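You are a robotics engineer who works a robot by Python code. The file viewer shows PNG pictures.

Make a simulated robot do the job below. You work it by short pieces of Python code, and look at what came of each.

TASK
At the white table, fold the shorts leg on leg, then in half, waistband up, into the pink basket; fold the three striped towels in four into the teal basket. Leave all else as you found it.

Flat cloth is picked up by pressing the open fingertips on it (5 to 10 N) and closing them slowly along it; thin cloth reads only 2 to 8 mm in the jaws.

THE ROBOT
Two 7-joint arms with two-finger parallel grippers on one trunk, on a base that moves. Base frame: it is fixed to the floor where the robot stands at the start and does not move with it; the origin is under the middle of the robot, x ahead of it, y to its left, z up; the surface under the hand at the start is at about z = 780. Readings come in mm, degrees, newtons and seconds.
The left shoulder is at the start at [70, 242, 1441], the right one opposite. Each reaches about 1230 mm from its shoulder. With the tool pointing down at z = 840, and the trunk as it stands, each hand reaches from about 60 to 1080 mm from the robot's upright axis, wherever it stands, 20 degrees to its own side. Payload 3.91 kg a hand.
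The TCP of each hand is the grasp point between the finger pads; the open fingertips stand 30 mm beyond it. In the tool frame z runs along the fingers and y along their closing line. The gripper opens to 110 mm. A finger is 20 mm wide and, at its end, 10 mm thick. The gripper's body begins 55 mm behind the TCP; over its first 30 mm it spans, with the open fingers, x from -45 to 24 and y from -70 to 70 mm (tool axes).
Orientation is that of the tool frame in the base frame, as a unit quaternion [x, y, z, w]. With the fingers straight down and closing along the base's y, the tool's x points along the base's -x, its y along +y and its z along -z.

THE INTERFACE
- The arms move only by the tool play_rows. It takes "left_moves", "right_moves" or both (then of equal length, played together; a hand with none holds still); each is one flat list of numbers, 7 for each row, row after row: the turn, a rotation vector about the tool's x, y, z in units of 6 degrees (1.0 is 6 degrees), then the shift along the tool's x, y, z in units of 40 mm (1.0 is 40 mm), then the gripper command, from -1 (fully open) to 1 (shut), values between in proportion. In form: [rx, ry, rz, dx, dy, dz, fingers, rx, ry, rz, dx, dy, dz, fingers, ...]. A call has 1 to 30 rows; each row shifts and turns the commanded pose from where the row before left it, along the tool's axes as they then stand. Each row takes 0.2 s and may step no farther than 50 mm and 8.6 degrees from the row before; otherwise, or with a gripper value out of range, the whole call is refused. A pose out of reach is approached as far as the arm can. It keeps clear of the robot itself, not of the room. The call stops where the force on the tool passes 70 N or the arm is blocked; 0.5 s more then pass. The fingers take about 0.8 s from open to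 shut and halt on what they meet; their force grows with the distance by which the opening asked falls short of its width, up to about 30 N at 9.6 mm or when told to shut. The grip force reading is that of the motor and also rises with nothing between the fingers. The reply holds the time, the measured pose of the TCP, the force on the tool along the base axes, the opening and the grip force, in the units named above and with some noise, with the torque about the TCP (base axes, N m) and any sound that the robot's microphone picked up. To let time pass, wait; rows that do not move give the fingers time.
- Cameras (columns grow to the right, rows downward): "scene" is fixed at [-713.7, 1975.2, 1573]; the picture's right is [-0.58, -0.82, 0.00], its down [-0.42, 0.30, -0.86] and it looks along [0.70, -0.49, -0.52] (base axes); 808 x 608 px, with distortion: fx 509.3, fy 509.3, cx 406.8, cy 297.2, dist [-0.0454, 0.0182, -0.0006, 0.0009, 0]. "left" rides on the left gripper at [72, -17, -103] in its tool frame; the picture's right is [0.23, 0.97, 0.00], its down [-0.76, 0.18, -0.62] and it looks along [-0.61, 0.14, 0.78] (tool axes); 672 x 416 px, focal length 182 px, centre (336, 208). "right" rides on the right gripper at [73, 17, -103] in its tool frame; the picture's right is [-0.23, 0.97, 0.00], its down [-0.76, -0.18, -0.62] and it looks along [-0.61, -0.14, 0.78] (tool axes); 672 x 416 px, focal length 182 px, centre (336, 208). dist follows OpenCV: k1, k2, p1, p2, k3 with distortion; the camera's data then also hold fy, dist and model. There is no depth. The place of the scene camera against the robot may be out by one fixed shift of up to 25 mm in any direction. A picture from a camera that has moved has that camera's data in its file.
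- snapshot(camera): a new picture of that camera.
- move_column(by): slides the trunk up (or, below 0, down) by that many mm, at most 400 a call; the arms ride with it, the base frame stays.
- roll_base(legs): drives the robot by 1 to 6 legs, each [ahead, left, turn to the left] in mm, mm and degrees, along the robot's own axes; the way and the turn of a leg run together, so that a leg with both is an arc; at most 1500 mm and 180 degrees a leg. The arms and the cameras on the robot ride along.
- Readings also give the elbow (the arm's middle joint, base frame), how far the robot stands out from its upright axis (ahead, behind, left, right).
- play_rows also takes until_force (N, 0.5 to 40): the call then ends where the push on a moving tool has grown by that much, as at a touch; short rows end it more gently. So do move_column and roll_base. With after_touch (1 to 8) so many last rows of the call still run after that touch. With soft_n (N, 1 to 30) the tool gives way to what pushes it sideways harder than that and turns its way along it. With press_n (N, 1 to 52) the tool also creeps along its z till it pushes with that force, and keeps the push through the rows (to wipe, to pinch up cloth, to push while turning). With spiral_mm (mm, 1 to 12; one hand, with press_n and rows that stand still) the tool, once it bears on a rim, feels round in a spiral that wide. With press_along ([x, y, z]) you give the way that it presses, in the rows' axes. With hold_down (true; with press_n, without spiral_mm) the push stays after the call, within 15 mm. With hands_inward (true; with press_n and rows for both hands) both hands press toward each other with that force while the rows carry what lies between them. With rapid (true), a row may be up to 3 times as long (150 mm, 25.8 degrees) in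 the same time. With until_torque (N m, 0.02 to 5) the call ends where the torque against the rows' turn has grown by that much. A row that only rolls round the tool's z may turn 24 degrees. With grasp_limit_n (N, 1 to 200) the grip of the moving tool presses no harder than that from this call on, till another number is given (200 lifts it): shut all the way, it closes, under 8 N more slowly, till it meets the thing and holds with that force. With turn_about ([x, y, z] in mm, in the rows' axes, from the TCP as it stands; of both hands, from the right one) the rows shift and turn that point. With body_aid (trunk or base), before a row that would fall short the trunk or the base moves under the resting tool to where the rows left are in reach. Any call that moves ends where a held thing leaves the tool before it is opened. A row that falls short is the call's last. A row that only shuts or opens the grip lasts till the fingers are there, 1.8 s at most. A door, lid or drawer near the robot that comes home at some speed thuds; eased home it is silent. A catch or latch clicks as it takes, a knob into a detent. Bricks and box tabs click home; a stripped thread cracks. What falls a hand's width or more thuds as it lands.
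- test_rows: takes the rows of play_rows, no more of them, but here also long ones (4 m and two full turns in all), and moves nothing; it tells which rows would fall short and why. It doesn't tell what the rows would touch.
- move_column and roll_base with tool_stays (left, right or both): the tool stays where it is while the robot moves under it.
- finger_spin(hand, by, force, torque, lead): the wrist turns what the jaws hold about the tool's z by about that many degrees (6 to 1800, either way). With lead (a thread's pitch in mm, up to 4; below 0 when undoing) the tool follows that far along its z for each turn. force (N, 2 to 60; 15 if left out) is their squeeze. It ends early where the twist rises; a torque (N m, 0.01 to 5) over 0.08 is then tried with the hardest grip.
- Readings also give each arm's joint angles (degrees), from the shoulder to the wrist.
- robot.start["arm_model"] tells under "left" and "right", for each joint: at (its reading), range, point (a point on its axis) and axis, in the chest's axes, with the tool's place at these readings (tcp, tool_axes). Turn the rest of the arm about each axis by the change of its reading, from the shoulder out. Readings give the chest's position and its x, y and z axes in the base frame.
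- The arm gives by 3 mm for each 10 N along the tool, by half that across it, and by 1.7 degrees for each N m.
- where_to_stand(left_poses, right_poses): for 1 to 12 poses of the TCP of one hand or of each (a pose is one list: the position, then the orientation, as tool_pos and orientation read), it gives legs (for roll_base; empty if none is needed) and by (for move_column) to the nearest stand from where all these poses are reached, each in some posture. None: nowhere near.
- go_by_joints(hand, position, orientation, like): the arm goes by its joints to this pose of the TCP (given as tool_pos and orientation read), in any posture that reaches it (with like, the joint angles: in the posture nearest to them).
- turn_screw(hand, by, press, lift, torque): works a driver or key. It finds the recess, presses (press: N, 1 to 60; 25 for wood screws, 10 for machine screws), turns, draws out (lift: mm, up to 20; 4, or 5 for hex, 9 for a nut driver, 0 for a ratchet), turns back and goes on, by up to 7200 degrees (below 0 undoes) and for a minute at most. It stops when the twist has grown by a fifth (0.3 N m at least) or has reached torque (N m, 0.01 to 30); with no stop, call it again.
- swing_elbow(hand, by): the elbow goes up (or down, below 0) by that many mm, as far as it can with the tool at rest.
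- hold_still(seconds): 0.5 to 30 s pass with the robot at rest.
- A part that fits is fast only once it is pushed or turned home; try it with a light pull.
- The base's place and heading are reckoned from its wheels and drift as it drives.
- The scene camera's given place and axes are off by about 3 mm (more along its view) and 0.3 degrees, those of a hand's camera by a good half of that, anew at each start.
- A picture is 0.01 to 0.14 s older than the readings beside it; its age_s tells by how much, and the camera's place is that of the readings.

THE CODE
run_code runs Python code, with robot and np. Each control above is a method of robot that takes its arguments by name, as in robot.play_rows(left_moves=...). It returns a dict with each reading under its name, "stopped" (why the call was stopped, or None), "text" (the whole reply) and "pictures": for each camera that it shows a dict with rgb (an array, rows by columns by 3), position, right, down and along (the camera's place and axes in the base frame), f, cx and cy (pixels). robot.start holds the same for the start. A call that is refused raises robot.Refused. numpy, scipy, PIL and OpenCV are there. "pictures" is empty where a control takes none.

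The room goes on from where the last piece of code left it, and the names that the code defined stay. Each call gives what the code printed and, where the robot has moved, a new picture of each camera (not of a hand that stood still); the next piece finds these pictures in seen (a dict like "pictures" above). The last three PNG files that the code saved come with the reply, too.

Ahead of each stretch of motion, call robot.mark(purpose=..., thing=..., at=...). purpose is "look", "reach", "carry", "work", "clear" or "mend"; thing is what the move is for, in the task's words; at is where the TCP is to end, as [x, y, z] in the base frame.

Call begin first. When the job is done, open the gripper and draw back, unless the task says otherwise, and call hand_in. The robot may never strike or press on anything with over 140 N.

Request:
begin()

```text
The code runs in /workdir/runs/start0.
time: 0.0
left_tool_pos: [616.3, 175.4, 1417.1]
left_orientation: [0.0, 1.0, 0.001, -0.002]
left_force: [0.0, 0.0, 0.0]
left_torque: [0.0, 0.0, 0.0]
left_grip_width: 110.2
left_finger_force: 0.1
left_joint angles: [104.5, 50.9, -86.0, 122.9, 105.8, -97.6, 73.4]
left_elbow: [428.0, 639.0, 1536.0]
right_tool_pos: [705.3, -306.8, 1484.5]
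right_orientation: [0.0, 1.0, 0.0, -0.001]
right_force: [0.0, 0.0, 0.0]
right_torque: [0.0, 0.0, 0.0]
right_grip_width: 110.2
right_finger_force: 0.1
right_joint angles: [90.5, 54.0, -63.3, 108.6, -80.8, 115.3, -123.4]
right_elbow: [414.0, -661.0, 1461.0]
trunk travel left (down, up): [-886.0, 54.0]
robot x, y, heading: [0.5, 1.4, -0.0]
stands out: [770.0, 270.0, 720.0, 760.0]
chest position: [13.1, -0.8, 1440.5]
chest axes: [[1.0, 0.0001, -0.0091], [0.0, 1.0, 0.0006], [0.0091, -0.0006, 1.0]]
at 0 s; pictures: scene, right, left
```

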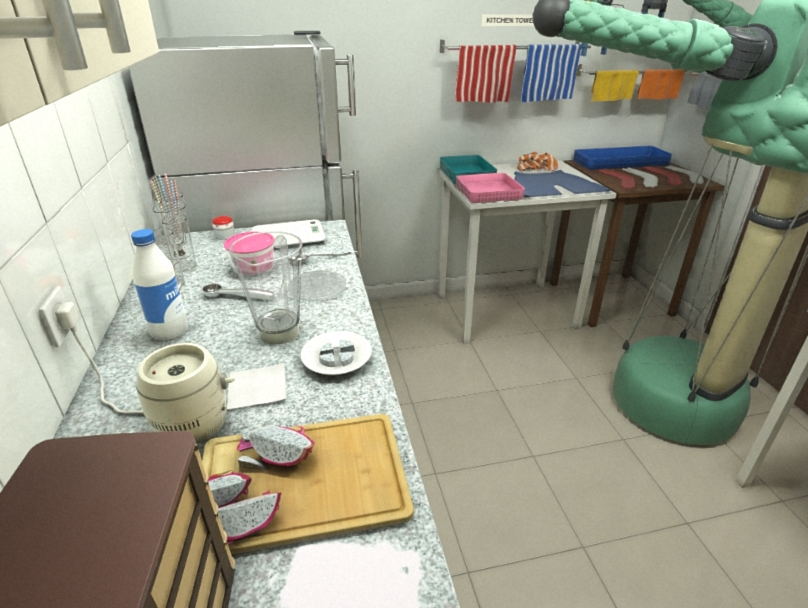

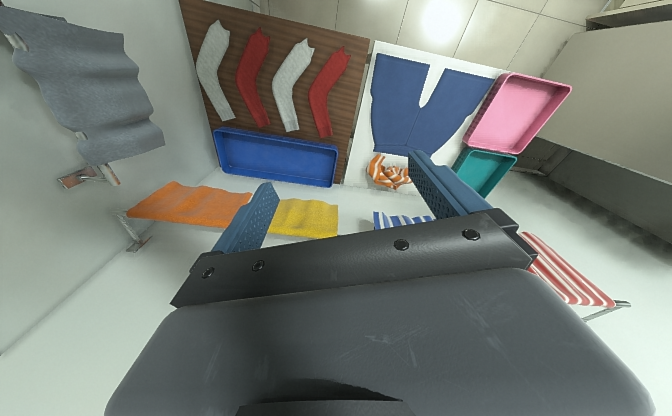

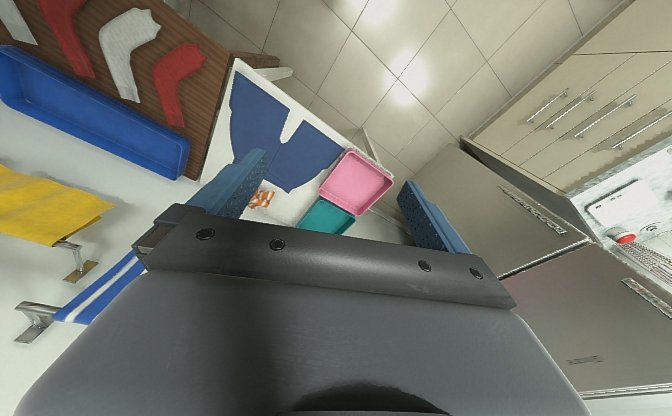

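```python
from PIL import Image
import cv2
print(robot.start.keys())
P=robot.start['pictures']
for k,v in P.items():
    print(k,{a:(b if a!='rgb' else b.shape) for a,b in v.items()})
print(robot.start['arm_model'])
def crop(pic,box,s,name):
    im=Image.fromarray(pic['rgb']).crop(box)
    im=im.resize((int(im.width*s),int(im.height*s)),Image.LANCZOS)
    im.save(name)
crop(P['scene'],(420,0,750,250),4,'a.png')
crop(P['right'],(330,20,640,330),4,'b.png')
crop(P['left'],(200,40,420,260),5,'c.png')
```

```text
dict_keys(['stopped', 'text', 'time', 'left_tool_pos', 'left_orientation', 'left_force', 'left_torque', 'left_grip_width', 'left_finger_force', 'left_joint angles', 'left_elbow', 'right_tool_pos', 'right_orientation', 'right_force', 'right_torque', 'right_grip_width', 'right_finger_force', 'right_joint angles', 'right_elbow', 'trunk travel left (down, up)', 'robot x, y, heading', 'stands out', 'chest position', 'chest axes', 'pictures', 'arm_model'])
scene {'position': array([-713.7, 1975.2, 1573. ]), 'right': array([-0.5779, -0.8161,  0.    ]), 'down': array([-0.4225,  0.2992, -0.8555]), 'along': array([ 0.6982, -0.4944, -0.5178]), 'f': 509.3, 'cx': 406.8, 'cy': 297.2, 'fy': 509.3, 'dist': array([-0.0454,  0.0182, -0.0006,  0.0009,  0.    ]), 'model': 'radial', 'age_s': 0.119, 'rgb': (608, 808, 3)}
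right {'position': array([ 633.5, -290.2, 1587.6]), 'right': array([2.271e-01, 9.739e-01, 4.000e-04]), 'down': array([ 0.7619, -0.1778,  0.6228]), 'along': array([ 0.6066, -0.1412, -0.7823]), 'f': 181.5, 'cx': 336.0, 'cy': 208.0, 'age_s': 0.131, 'rgb': (416, 672, 3)}
left {'position': array([ 542.7,  158.2, 1520.5]), 'right': array([-0.2275,  0.9738,  0.0027]), 'down': array([0.7633, 0.1765, 0.6215]), 'along': array([ 0.6046,  0.1434, -0.7834]), 'f': 181.5, 'cx': 336.0, 'cy': 208.0, 'age_s': 0.132, 'rgb': (416, 672, 3)}
{'left': {'at': [104.49, 50.88, -85.99, 122.91, 105.75, -97.65, 73.38], 'range': [[-66.0, 170.0], [-23.0, 147.0], [-147.0, 147.0], [2.0, 144.0], [-164.0, 164.0], [-115.0, 115.0], [-172.0, 172.0]], 'point': [[56.9, 156.7, 1.2], [56.9, 243.3, 1.1], [155.8, 369.2, 27.6], [413.5, 639.5, 99.3], [492.2, 499.3, 131.6], [587.6, 176.9, 178.0], [588.4, 176.9, 123.0]], 'axis': [[0.0, -1.0, 0.0006], [-0.2591, 0.0005, 0.9659], [-0.6095, -0.7759, -0.163], [0.3108, -0.0446, -0.9494], [-0.2812, 0.9499, -0.1367], [-0.9582, -0.2857, -0.0143], [-0.0147, -0.0006, 0.9999]], 'slides': [False, False, False, False, False, False, False], 'tcp': [590.4, 177.0, -12.0], 'tool_axes': [[-0.9999, 0.0003, -0.0147], [0.0003, 1.0, 0.0006], [0.0147, 0.0006, -0.9999]]}, 'right': {'at': [90.54, 54.03, -63.29, 108.58, -80.84, 115.27, -123.36], 'range': [[-66.0, 170.0], [-23.0, 147.0], [-147.0, 147.0], [2.0, 144.0], [-164.0, 164.0], [-115.0, 115.0], [-172.0, 172.0]], 'point': [[56.9, -155.1, 1.4], [56.9, -241.7, 1.4], [152.2, -373.0, 3.2], [401.0, -659.9, 24.7], [508.4, -561.4, 100.0], [674.8, -305.0, 247.6], [675.8, -305.1, 192.6]], 'axis': [[0.0, -1.0, 0.0006], [0.0185, -0.0006, -0.9998], [0.5873, -0.8093, 0.0113], [-0.3802, -0.2635, 0.8866], [0.4902, 0.7555, 0.4348], [-0.8348, 0.5503, -0.015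], [0.0173, -0.0009, -0.9998]], 'slides': [False, False, False, False, False, False, False], 'tcp': [678.1, -305.2, 57.6], 'tool_axes': [[-0.9999, 0.0004, -0.0173], [0.0005, 1.0, -0.0009], [0.0173, -0.0009, -0.9998]]}}
at 0 s; pictures: a.png, b.png, c.png
```

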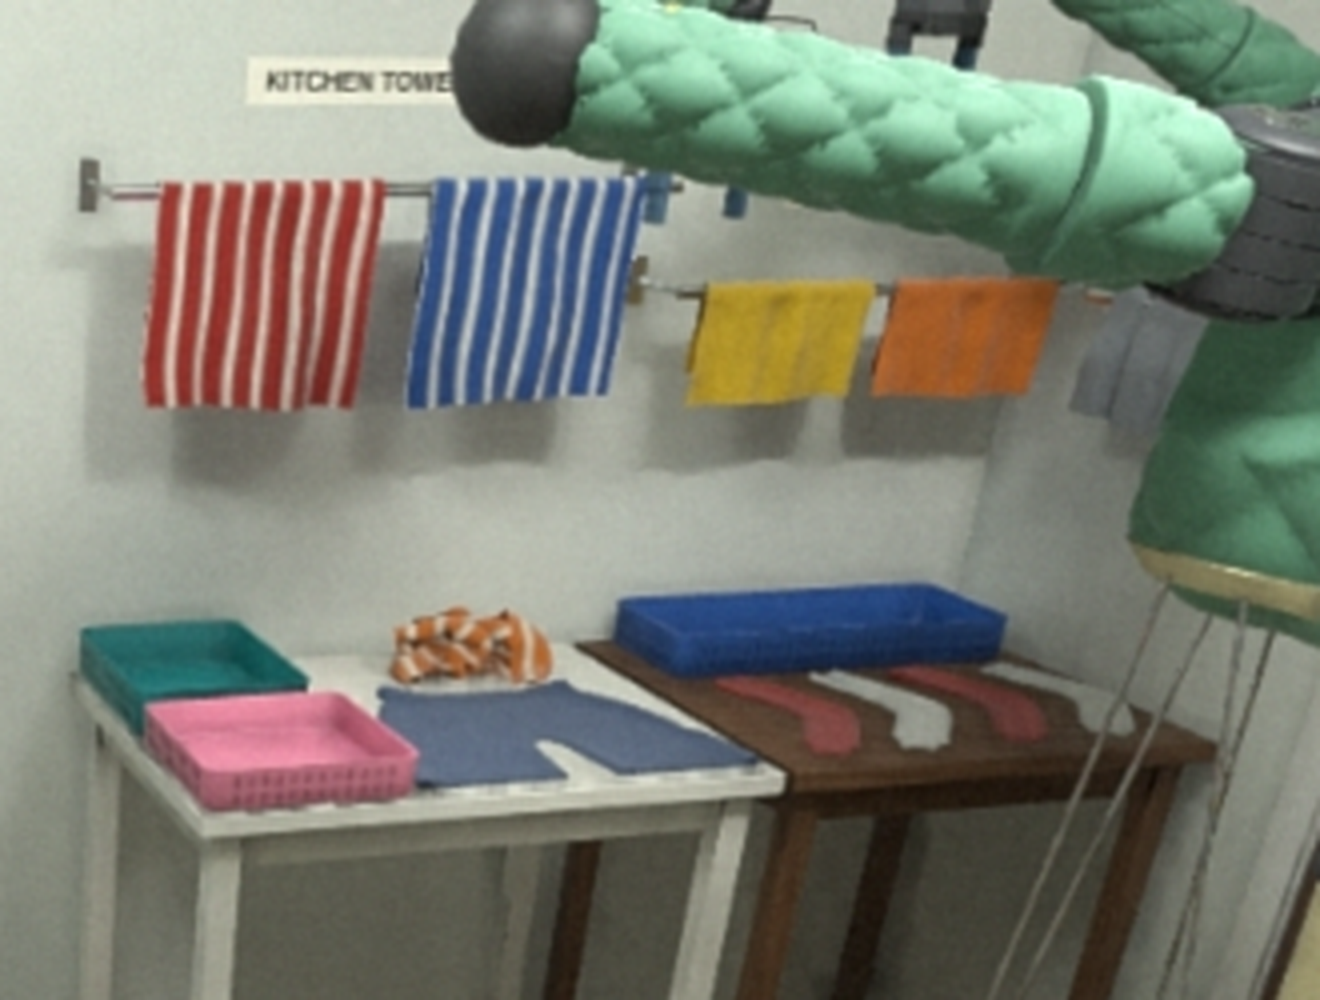

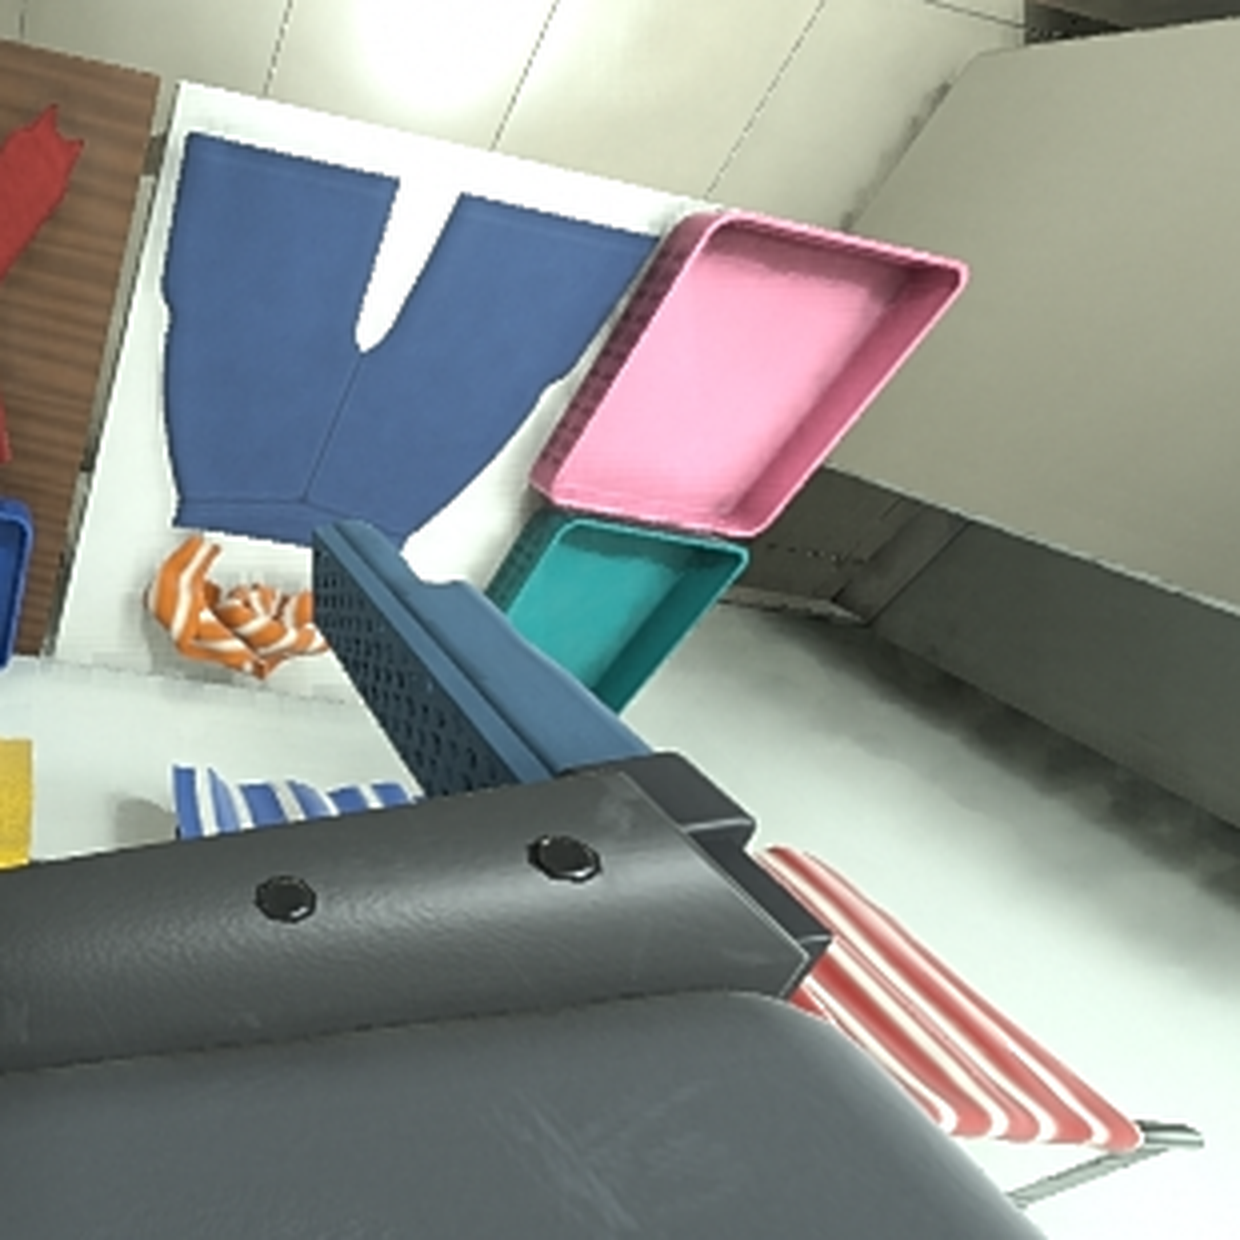

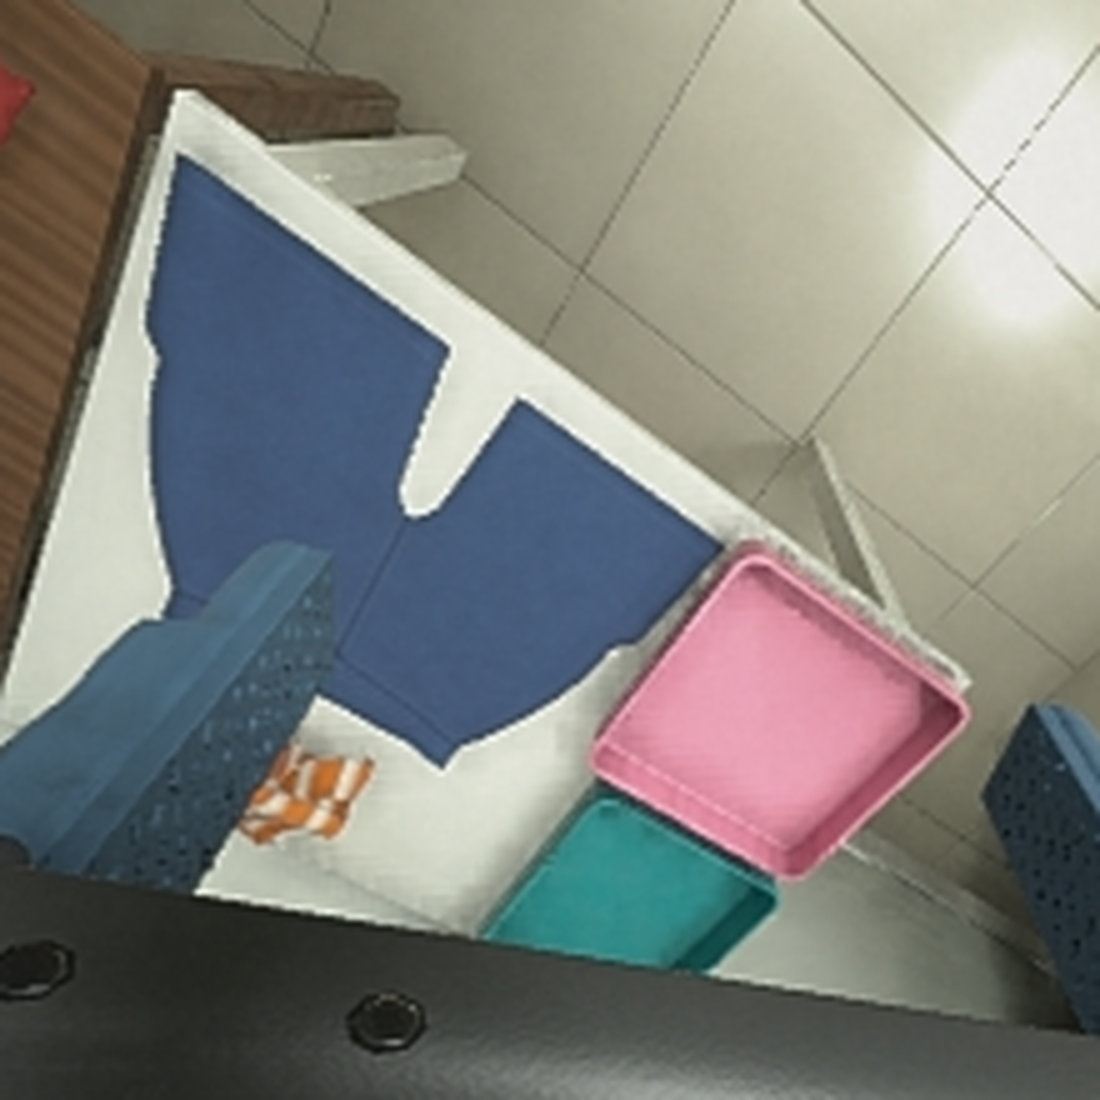

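```python
from scipy.spatial.transform import Rotation as Rot
from PIL import ImageDraw
def proj(pic,X):
    X=np.asarray(X,float); d=X-pic['position']
    x=d@pic['right'];y=d@pic['down'];z=d@pic['along']
    z=np.where(z>1e-6,z,1e-6)
    x=x/z;y=y/z
    if 'dist' in pic:
        k1,k2,p1,p2,k3=pic['dist']; r2=x*x+y*y
        g=1+k1*r2+k2*r2**2+k3*r2**3
        x,y=x*g+2*p1*x*y+p2*(r2+2*x*x), y*g+p1*(r2+2*y*y)+2*p2*x*y
    return np.stack([pic['cx']+pic['f']*x,pic['cy']+pic.get('fy',pic['f'])*y],-1)
def ray(pic,uv):
    x=(uv[0]-pic['cx'])/pic['f'];y=(uv[1]-pic['cy'])/pic.get('fy',pic['f'])
    if 'dist' in pic:
        K=np.array([[pic['f'],0,pic['cx']],[0,pic['fy'],pic['cy']],[0,0,1]])
        x,y=cv2.undistortPoints(np.array([[uv]],float),K,np.array(pic['dist']))[0,0]
    d=pic['along']+x*pic['right']+y*pic['down']
    return d/np.linalg.norm(d)
def onz(pic,uv,z):
    d=ray(pic,uv);return pic['position']+d*(z-pic['position'][2])/d[2]
def tri(*obs):
    A=np.zeros((3,3));b=np.zeros(3)
    for pic,uv in obs:
        d=ray(pic,uv);M=np.eye(3)-np.outer(d,d);A+=M;b+=M@pic['position']
    X=np.linalg.solve(A,b)
    return X,[np.round(proj(p,X)-uv,1) for p,uv in obs]
def topview(pic,z,xr,yr,s=1.0,name=None,grid=100):
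    # picture up = +x, left=+y
    W=int((yr[1]-yr[0])*s);H=int((xr[1]-xr[0])*s)
    u,v=np.meshgrid(np.arange(W),np.arange(H))
    X=np.stack([xr[1]-v/s,yr[1]-u/s,np.full(u.shape,z)],-1)
    m=proj(pic,X).astype(np.float32)
    im=cv2.remap(pic['rgb'],m[...,0],m[...,1],cv2.INTER_CUBIC)
    im=Image.fromarray(im);d=ImageDraw.Draw(im)
    if grid:
      for x in range(int(np.ceil(xr[0]/grid))*grid,int(xr[1]),grid):
        d.line([(0,(xr[1]-x)*s),(W,(xr[1]-x)*s)],fill=(255,255,0),width=1);d.text((2,(xr[1]-x)*s),str(x),fill=(255,0,0))
      for y in range(int(np.ceil(yr[0]/grid))*grid,int(yr[1]),grid):
        d.line([((yr[1]-y)*s,0),((yr[1]-y)*s,H)],fill=(255,255,0),width=1);d.text(((yr[1]-y)*s+2,2),str(y),fill=(255,0,0))
    if name: im.save(name)
    return im
topview(P['right'],780,(300,1400),(-700,700),0.9,'a.png')
topview(P['left'],780,(300,1400),(-700,700),0.9,'b.png')
topview(P['scene'],780,(300,1400),(-700,700),0.9,'c.png')
```

```text
at 0 s; pictures: a.png, b.png, c.png
```

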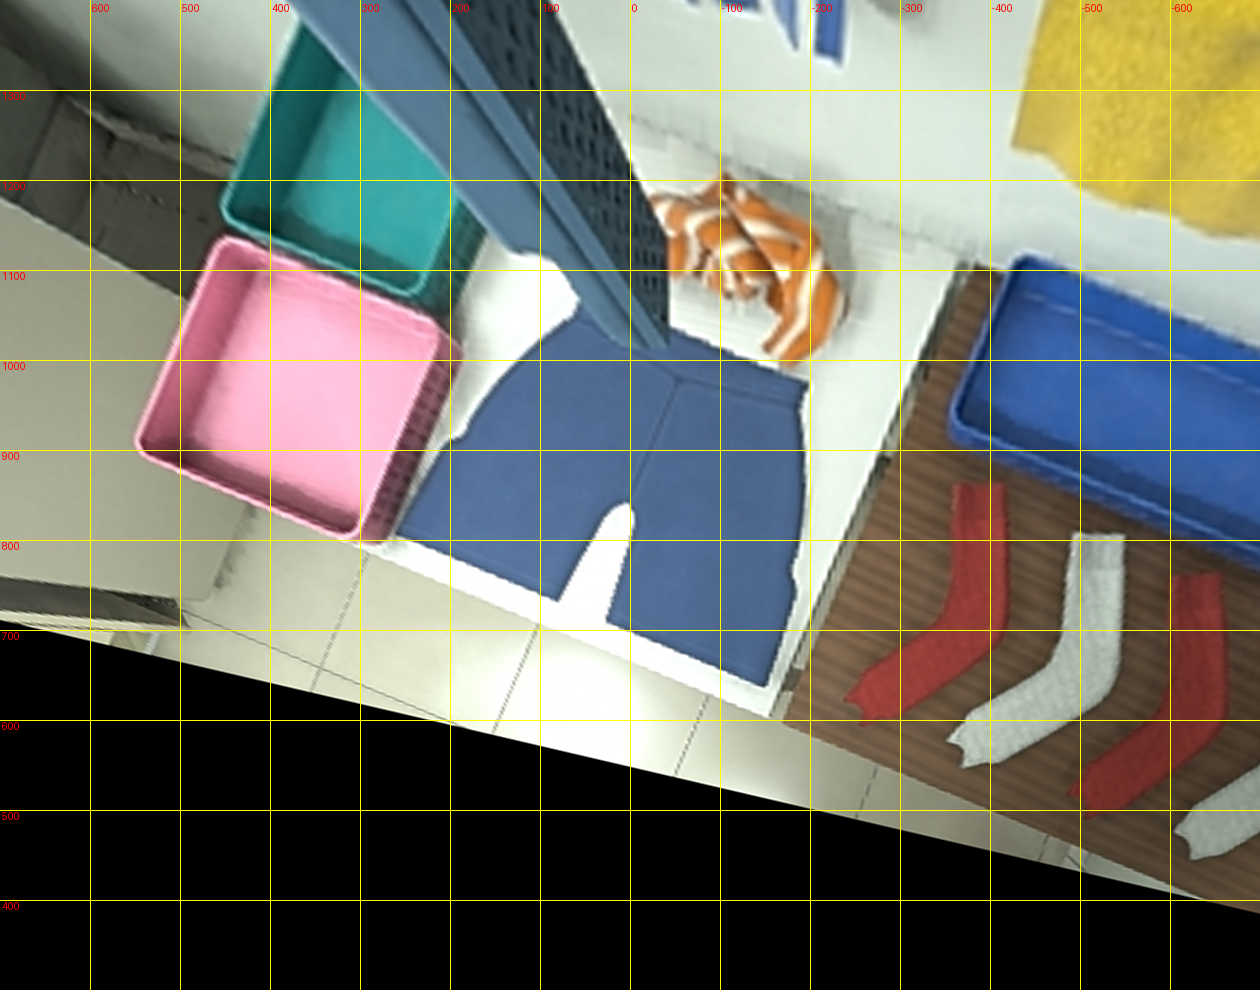

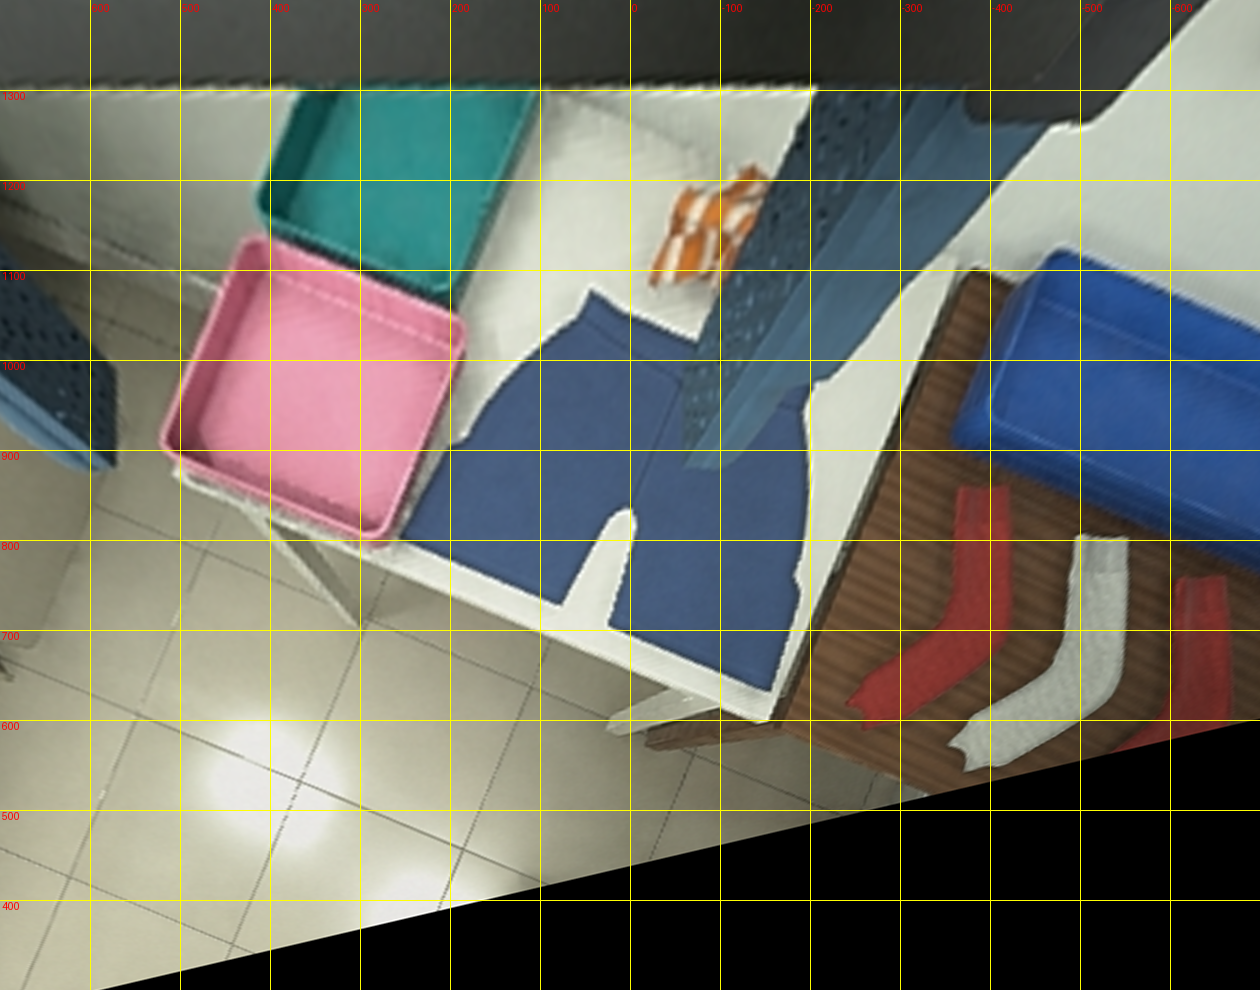

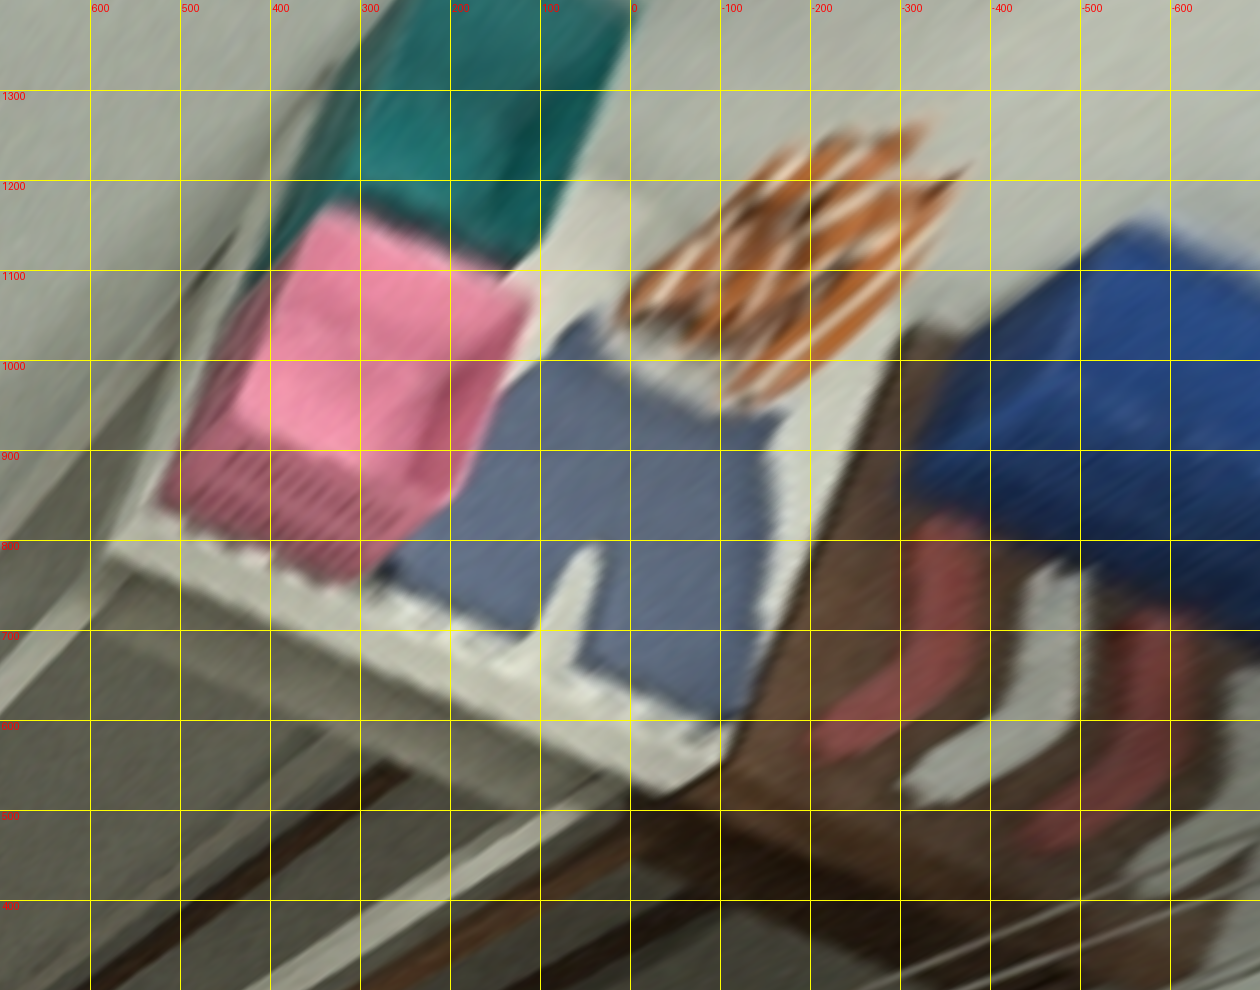

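```python
TH=np.radians(-22.3)
RW=Rot.from_rotvec([0,0,TH]).as_matrix()   # table frame -> base
def B(p): return RW@np.asarray(p,float)
def T(p): return RW.T@np.asarray(p,float)
def Tpic(pic):
    q=dict(pic)
    for k in ['position','right','down','along']: q[k]=RW.T@pic[k]
    return q
TP={k:Tpic(v) for k,v in P.items()}
topview(TP['right'],780,(550,1250),(0,850),1.4,'a.png',50)
topview(TP['left'],780,(550,1250),(0,850),1.4,'b.png',50)
crop(P['scene'],(430,30,630,220),6,'c.png')
for k in TP: print(k,TP[k]['position'])
```

```text
scene [-1409.82398231  1556.6563747   1573.        ]
right [ 696.23853409  -28.11038321 1587.6       ]
left [ 442.08134973  352.29903523 1520.5       ]
at 0 s; pictures: a.png, b.png, c.png
```

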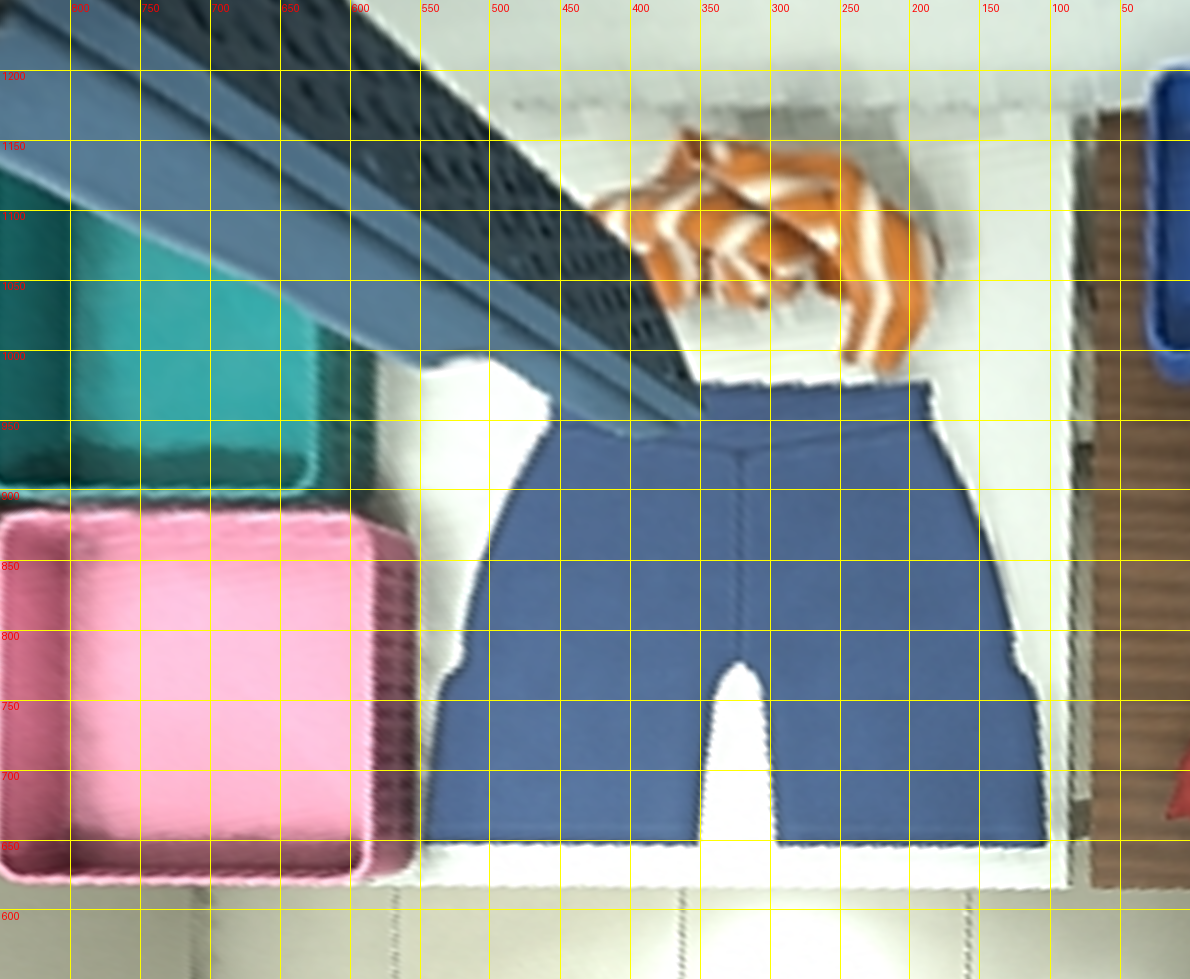

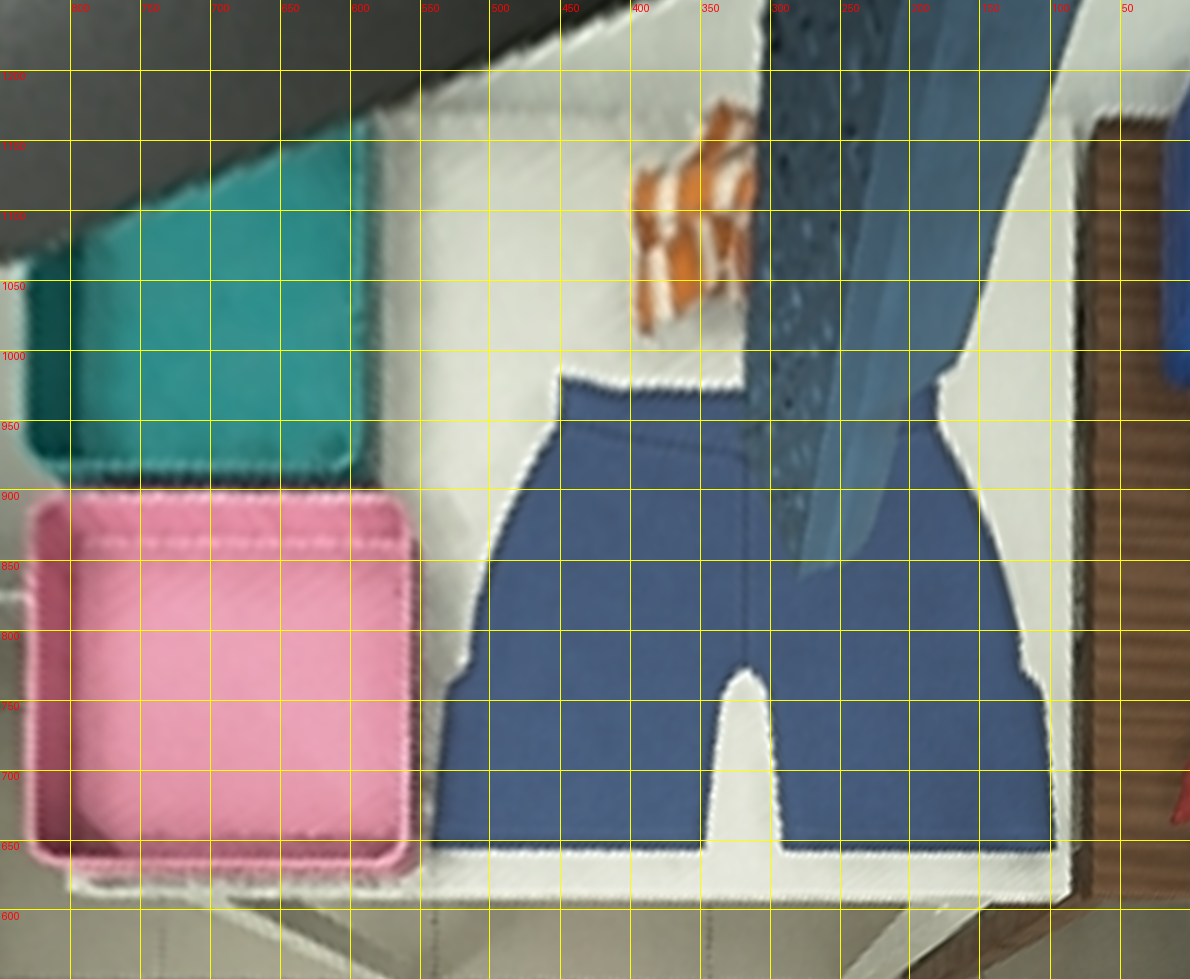

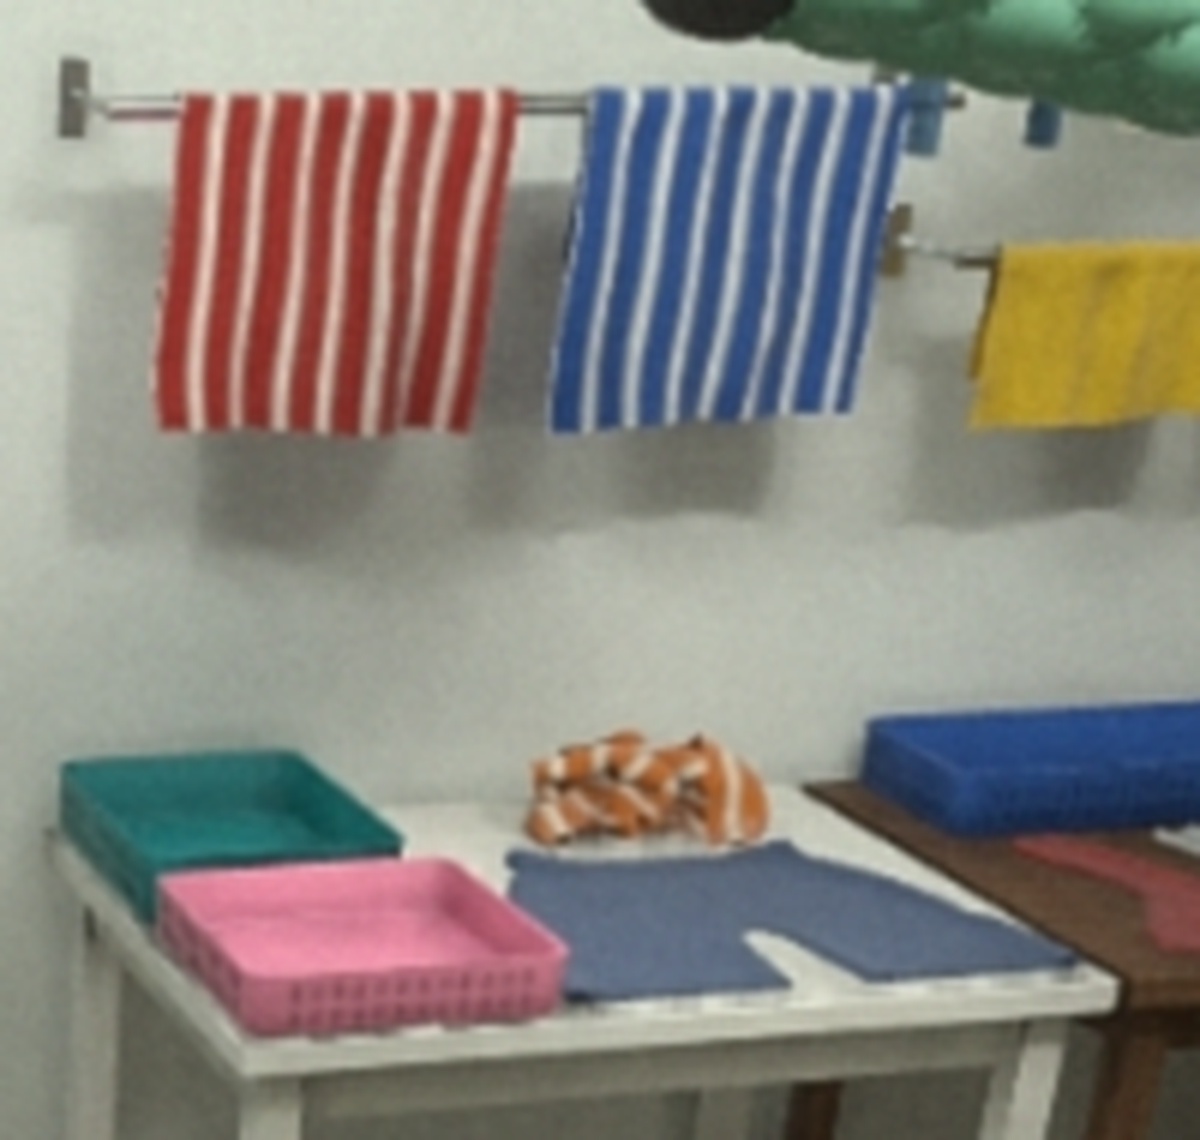

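```python
def R_(u,v): return (330+u/4-0.375,20+v/4-0.375)   # from crop b of right
def L_(u,v): return (200+u/5-0.4,40+v/5-0.4)
def S_(u,v): return (430+u/6-0.42,30+v/6-0.42)
pts={'tabNR':(R_(180,82),L_(175,90),S_(1117,982)),
'hemRo':(R_(189,132),L_(177,154),S_(1080,964)),
'hemRi':(R_(400,178),L_(450,348),S_(870,980)),
'hemLi':(R_(462,194),L_(520,398),S_(793,985)),
'hemLo':(R_(658,238),L_(724,546),None),
'crotch':(R_(365,352),L_(412,518),S_(748,930)),
}
X={}
for k,(r,l,s) in pts.items():
    X[k],e=tri((TP['right'],r),(TP['left'],l)); print(k,X[k].round(1),e, None if s is None else (proj(TP['scene'],X[k])-s).round(1))
```

```text
tabNR [614.8  86.4 778.9] [array([-0.2, -0.9]), array([0.2, 0.9])] [-1.6 -5. ]
hemRo [644.  100.9 789.7] [array([-0.3, -1. ]), array([0.2, 1. ])] [-1.1 -6. ]
hemRi [644.4 292.4 782.7] [array([-0.1, -0.6]), array([0.1, 0.6])] [-2.9 -4.4]
hemLi [645.2 350.6 782.8] [array([-0.2, -1. ]), array([0.1, 0.9])] [-1.5 -4.4]
hemLo [646.4 542.9 782. ] [array([-0.1, -0.8]), array([0. , 0.7])] None
crotch [775.1 322.9 780.2] [array([-0.2, -0.7]), array([0.1, 0.7])] [-1.6 -3.9]
at 0 s; pictures: none, as the robot has not moved
```

```python
SOFF=-TP['scene']['down']*22.5-TP['scene']['right']*8.5
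def fixscene(pic):
    q=Tpic(pic); q['position']=q['position']+SOFF; return q
S0=fixscene(P['scene'])
print(SOFF)
for k,(r,l,s) in pts.items():
    if s: print(k,(proj(S0,X[k])-s).round(1))
print('red top left',tri((TP['right'],R_(1140,1140)),(S0,S_(183,97))))
print('red bot left',tri((TP['right'],R_(770,850)),(S0,S_(160,431))))
print('blue bot right',tri((TP['right'],R_(175,765)),(S0,S_(852,411))))
print('blue top right',tri((TP['left'],(55,318)),(S0,S_(912,90))))
print('bracket L',tri((TP['right'],(585,318)),(S0,S_(75,97))))
print('rail end L',tri((TP['right'],R_(1200,1137)),(S0,S_(105,110))))
crop(P['left'],(0,150,200,380),5,'a.png')
crop(P['right'],(500,200,672,340),6,'b.png')
crop(P['right'],(340,140,470,250),8,'c.png')
```

```text
[13.26231221  5.6606799  19.24875   ]
tabNR [ 0.2 -0.2]
hemRo [ 0.7 -1.2]
hemRi [-1.1  0.4]
hemLi [0.3 0.4]
crotch [0.2 0.7]
red top left (array([1055.89898157,  745.90810988, 1380.7359625 ]), [array([0.2, 0.2]), array([0. , 0.1])])
red bot left (array([1074.66554498,  740.63041969, 1123.32755619]), [array([2.4, 2.6]), array([0.9, 2.1])])
blue bot right (array([1042.50343143,  148.81170567, 1135.26061663]), [array([-0.3, -0.5]), array([-0.3, -0.2])])
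blue top right (array([1032.63166117,  144.6406357 , 1382.60470246]), [array([ 0.3, -1.6]), array([-0.3, -0.5])])
bracket L (array([1163.81078724,  799.26408236, 1371.11670289]), [array([0.8, 0.9]), array([0.1, 0.5])])
rail end L (array([1058.64204778,  806.98197041, 1372.95881973]), [array([-0., -0.]), array([-0.,  0.])])
at 0 s; pictures: a.png, b.png, c.png
```

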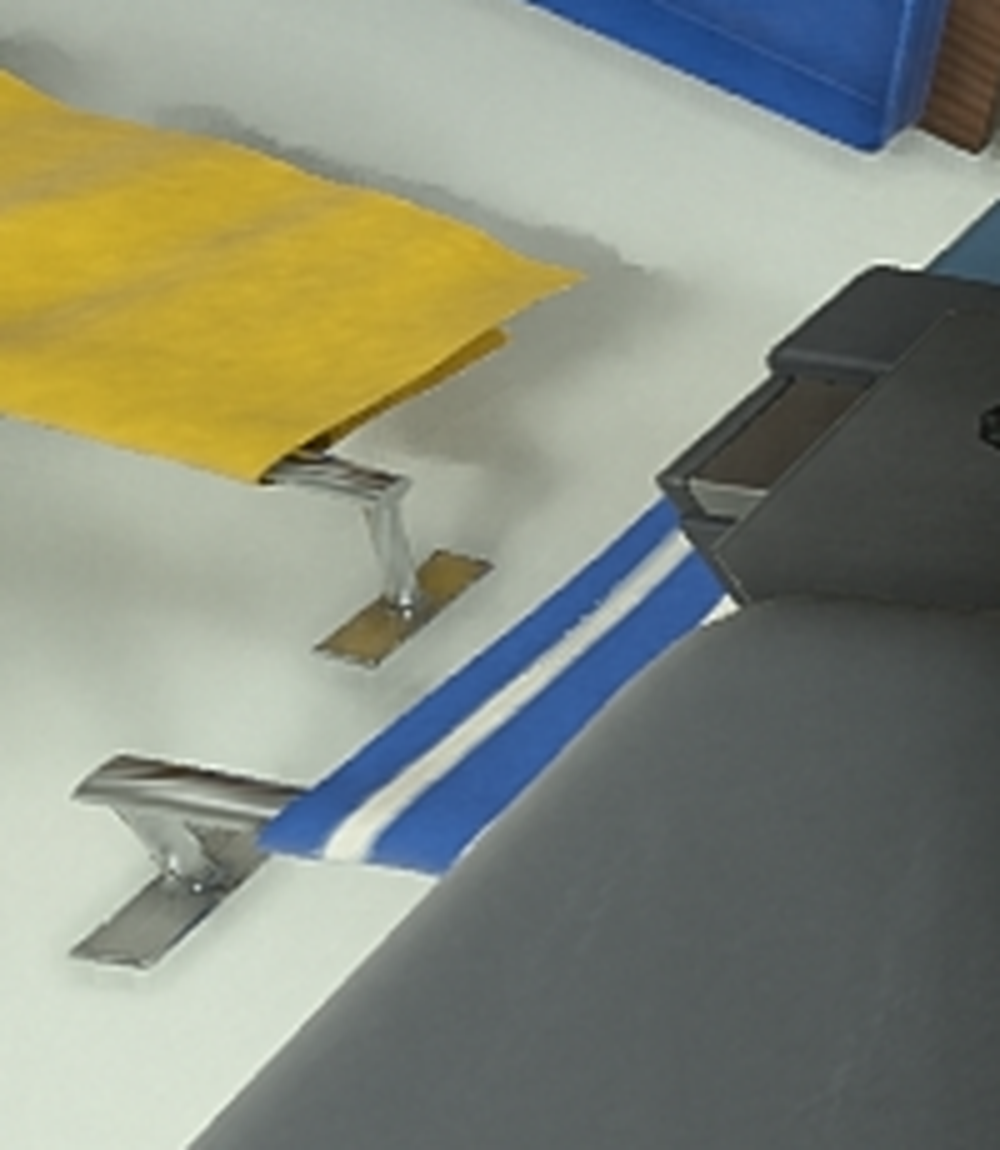

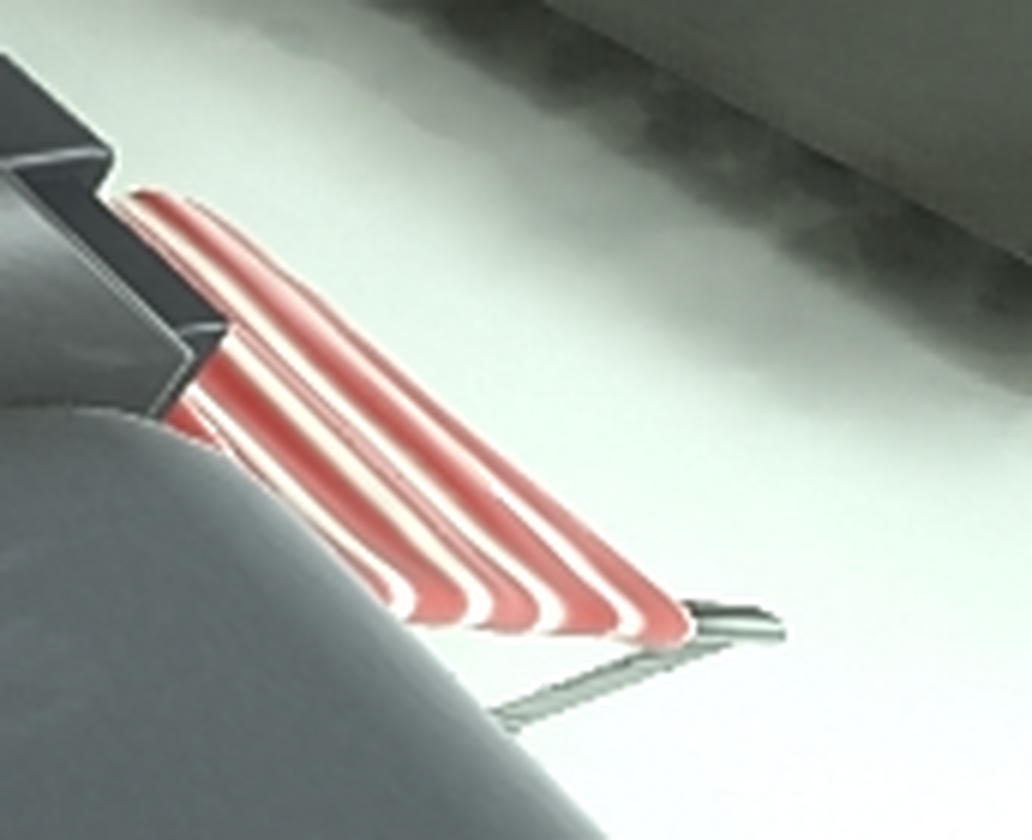

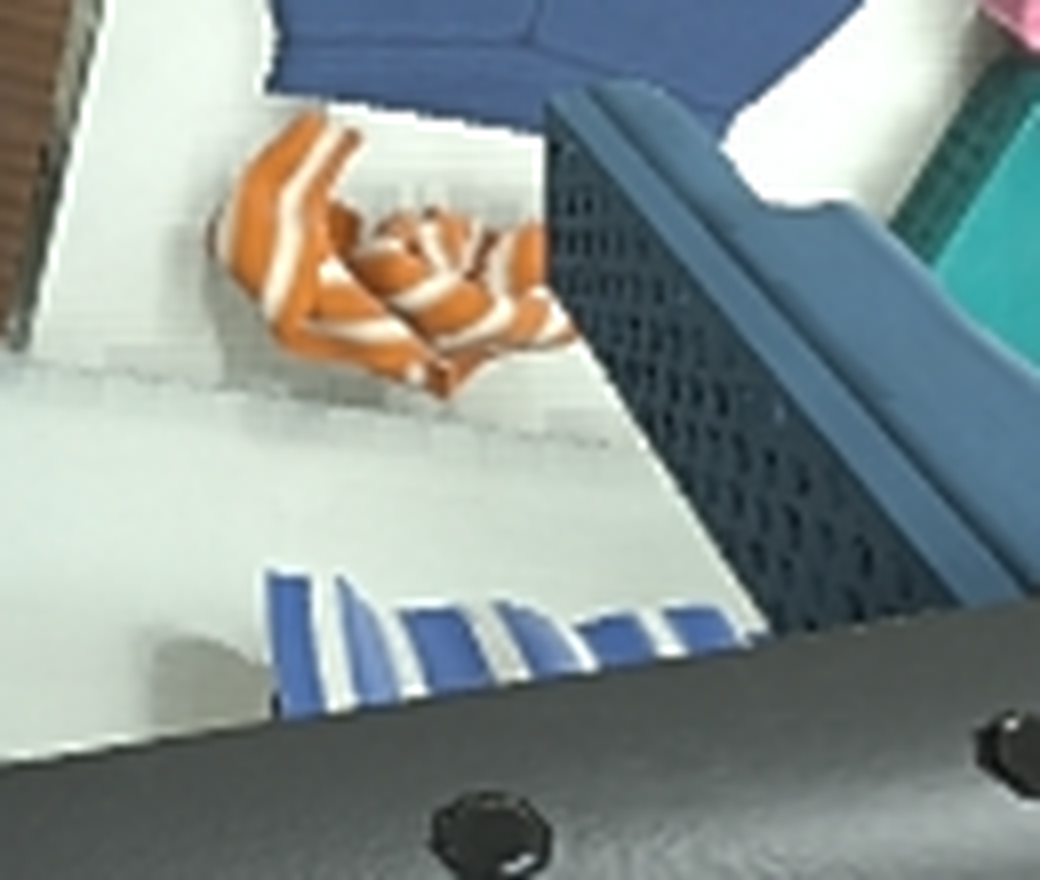

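```python
print('other table leg',onz(S0,(743,484),0),'fridge foot',onz(TP['right'],R_(975,55),0),'base front',onz(S0,(613,395),0))
tgt=B([220,400,0])
th=TH
V=np.array([[np.sin(th)/th,-(1-np.cos(th))/th],[(1-np.cos(th))/th,np.sin(th)/th]])
al=np.linalg.solve(V,tgt[:2]-np.array([0.5,1.4]));print(al)
robot.mark(purpose='reach',thing='shorts',at=list(B([670,510,810])))
r=robot.roll_base(legs=[[float(al[0]),float(al[1]),-22.3]])
print(r['text'])
```

```text
other table leg [-459.59084849   34.15039819    0.        ] fridge foot [3.09006944e+02 1.43283121e+03 2.27373675e-13] base front [103.84452485 240.53341444   0.        ]
[294.83622937 350.6452547 ]
time: 4.2
left_tool_pos: [973.9, 218.1, 1416.3]
left_orientation: [0.184, 0.983, 0.001, -0.002]
left_force: [-0.1, 0.0, 0.0]
left_torque: [0.01, 0.0, 0.0]
left_grip_width: 110.2
left_finger_force: 0.1
left_joint angles: [104.5, 50.9, -86.0, 122.9, 105.8, -97.7, 73.3]
left_elbow: [965.0, 718.1, 1536.0]
right_tool_pos: [882.3, -264.1, 1483.8]
right_orientation: [0.184, 0.983, 0.0, -0.001]
right_force: [0.3, 0.0, -0.2]
right_torque: [-0.01, 0.04, 0.0]
right_grip_width: 110.2
right_finger_force: 0.1
right_joint angles: [90.5, 54.0, -63.3, 108.5, -80.8, 115.3, -123.4]
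right_elbow: [482.0, -488.0, 1461.0]
trunk travel left (down, up): [-886.0, 54.0]
robot x, y, heading: [333.8, 275.1, -21.3]
stands out: [770.0, 270.0, 720.0, 760.0]
chest position: [347.7, 271.9, 1440.5]
chest axes: [[0.9322, -0.3619, -0.0095], [0.3619, 0.9322, 0.0005], [0.0087, -0.0039, 1.0]]
at 4 s; pictures: scene, right, left
```

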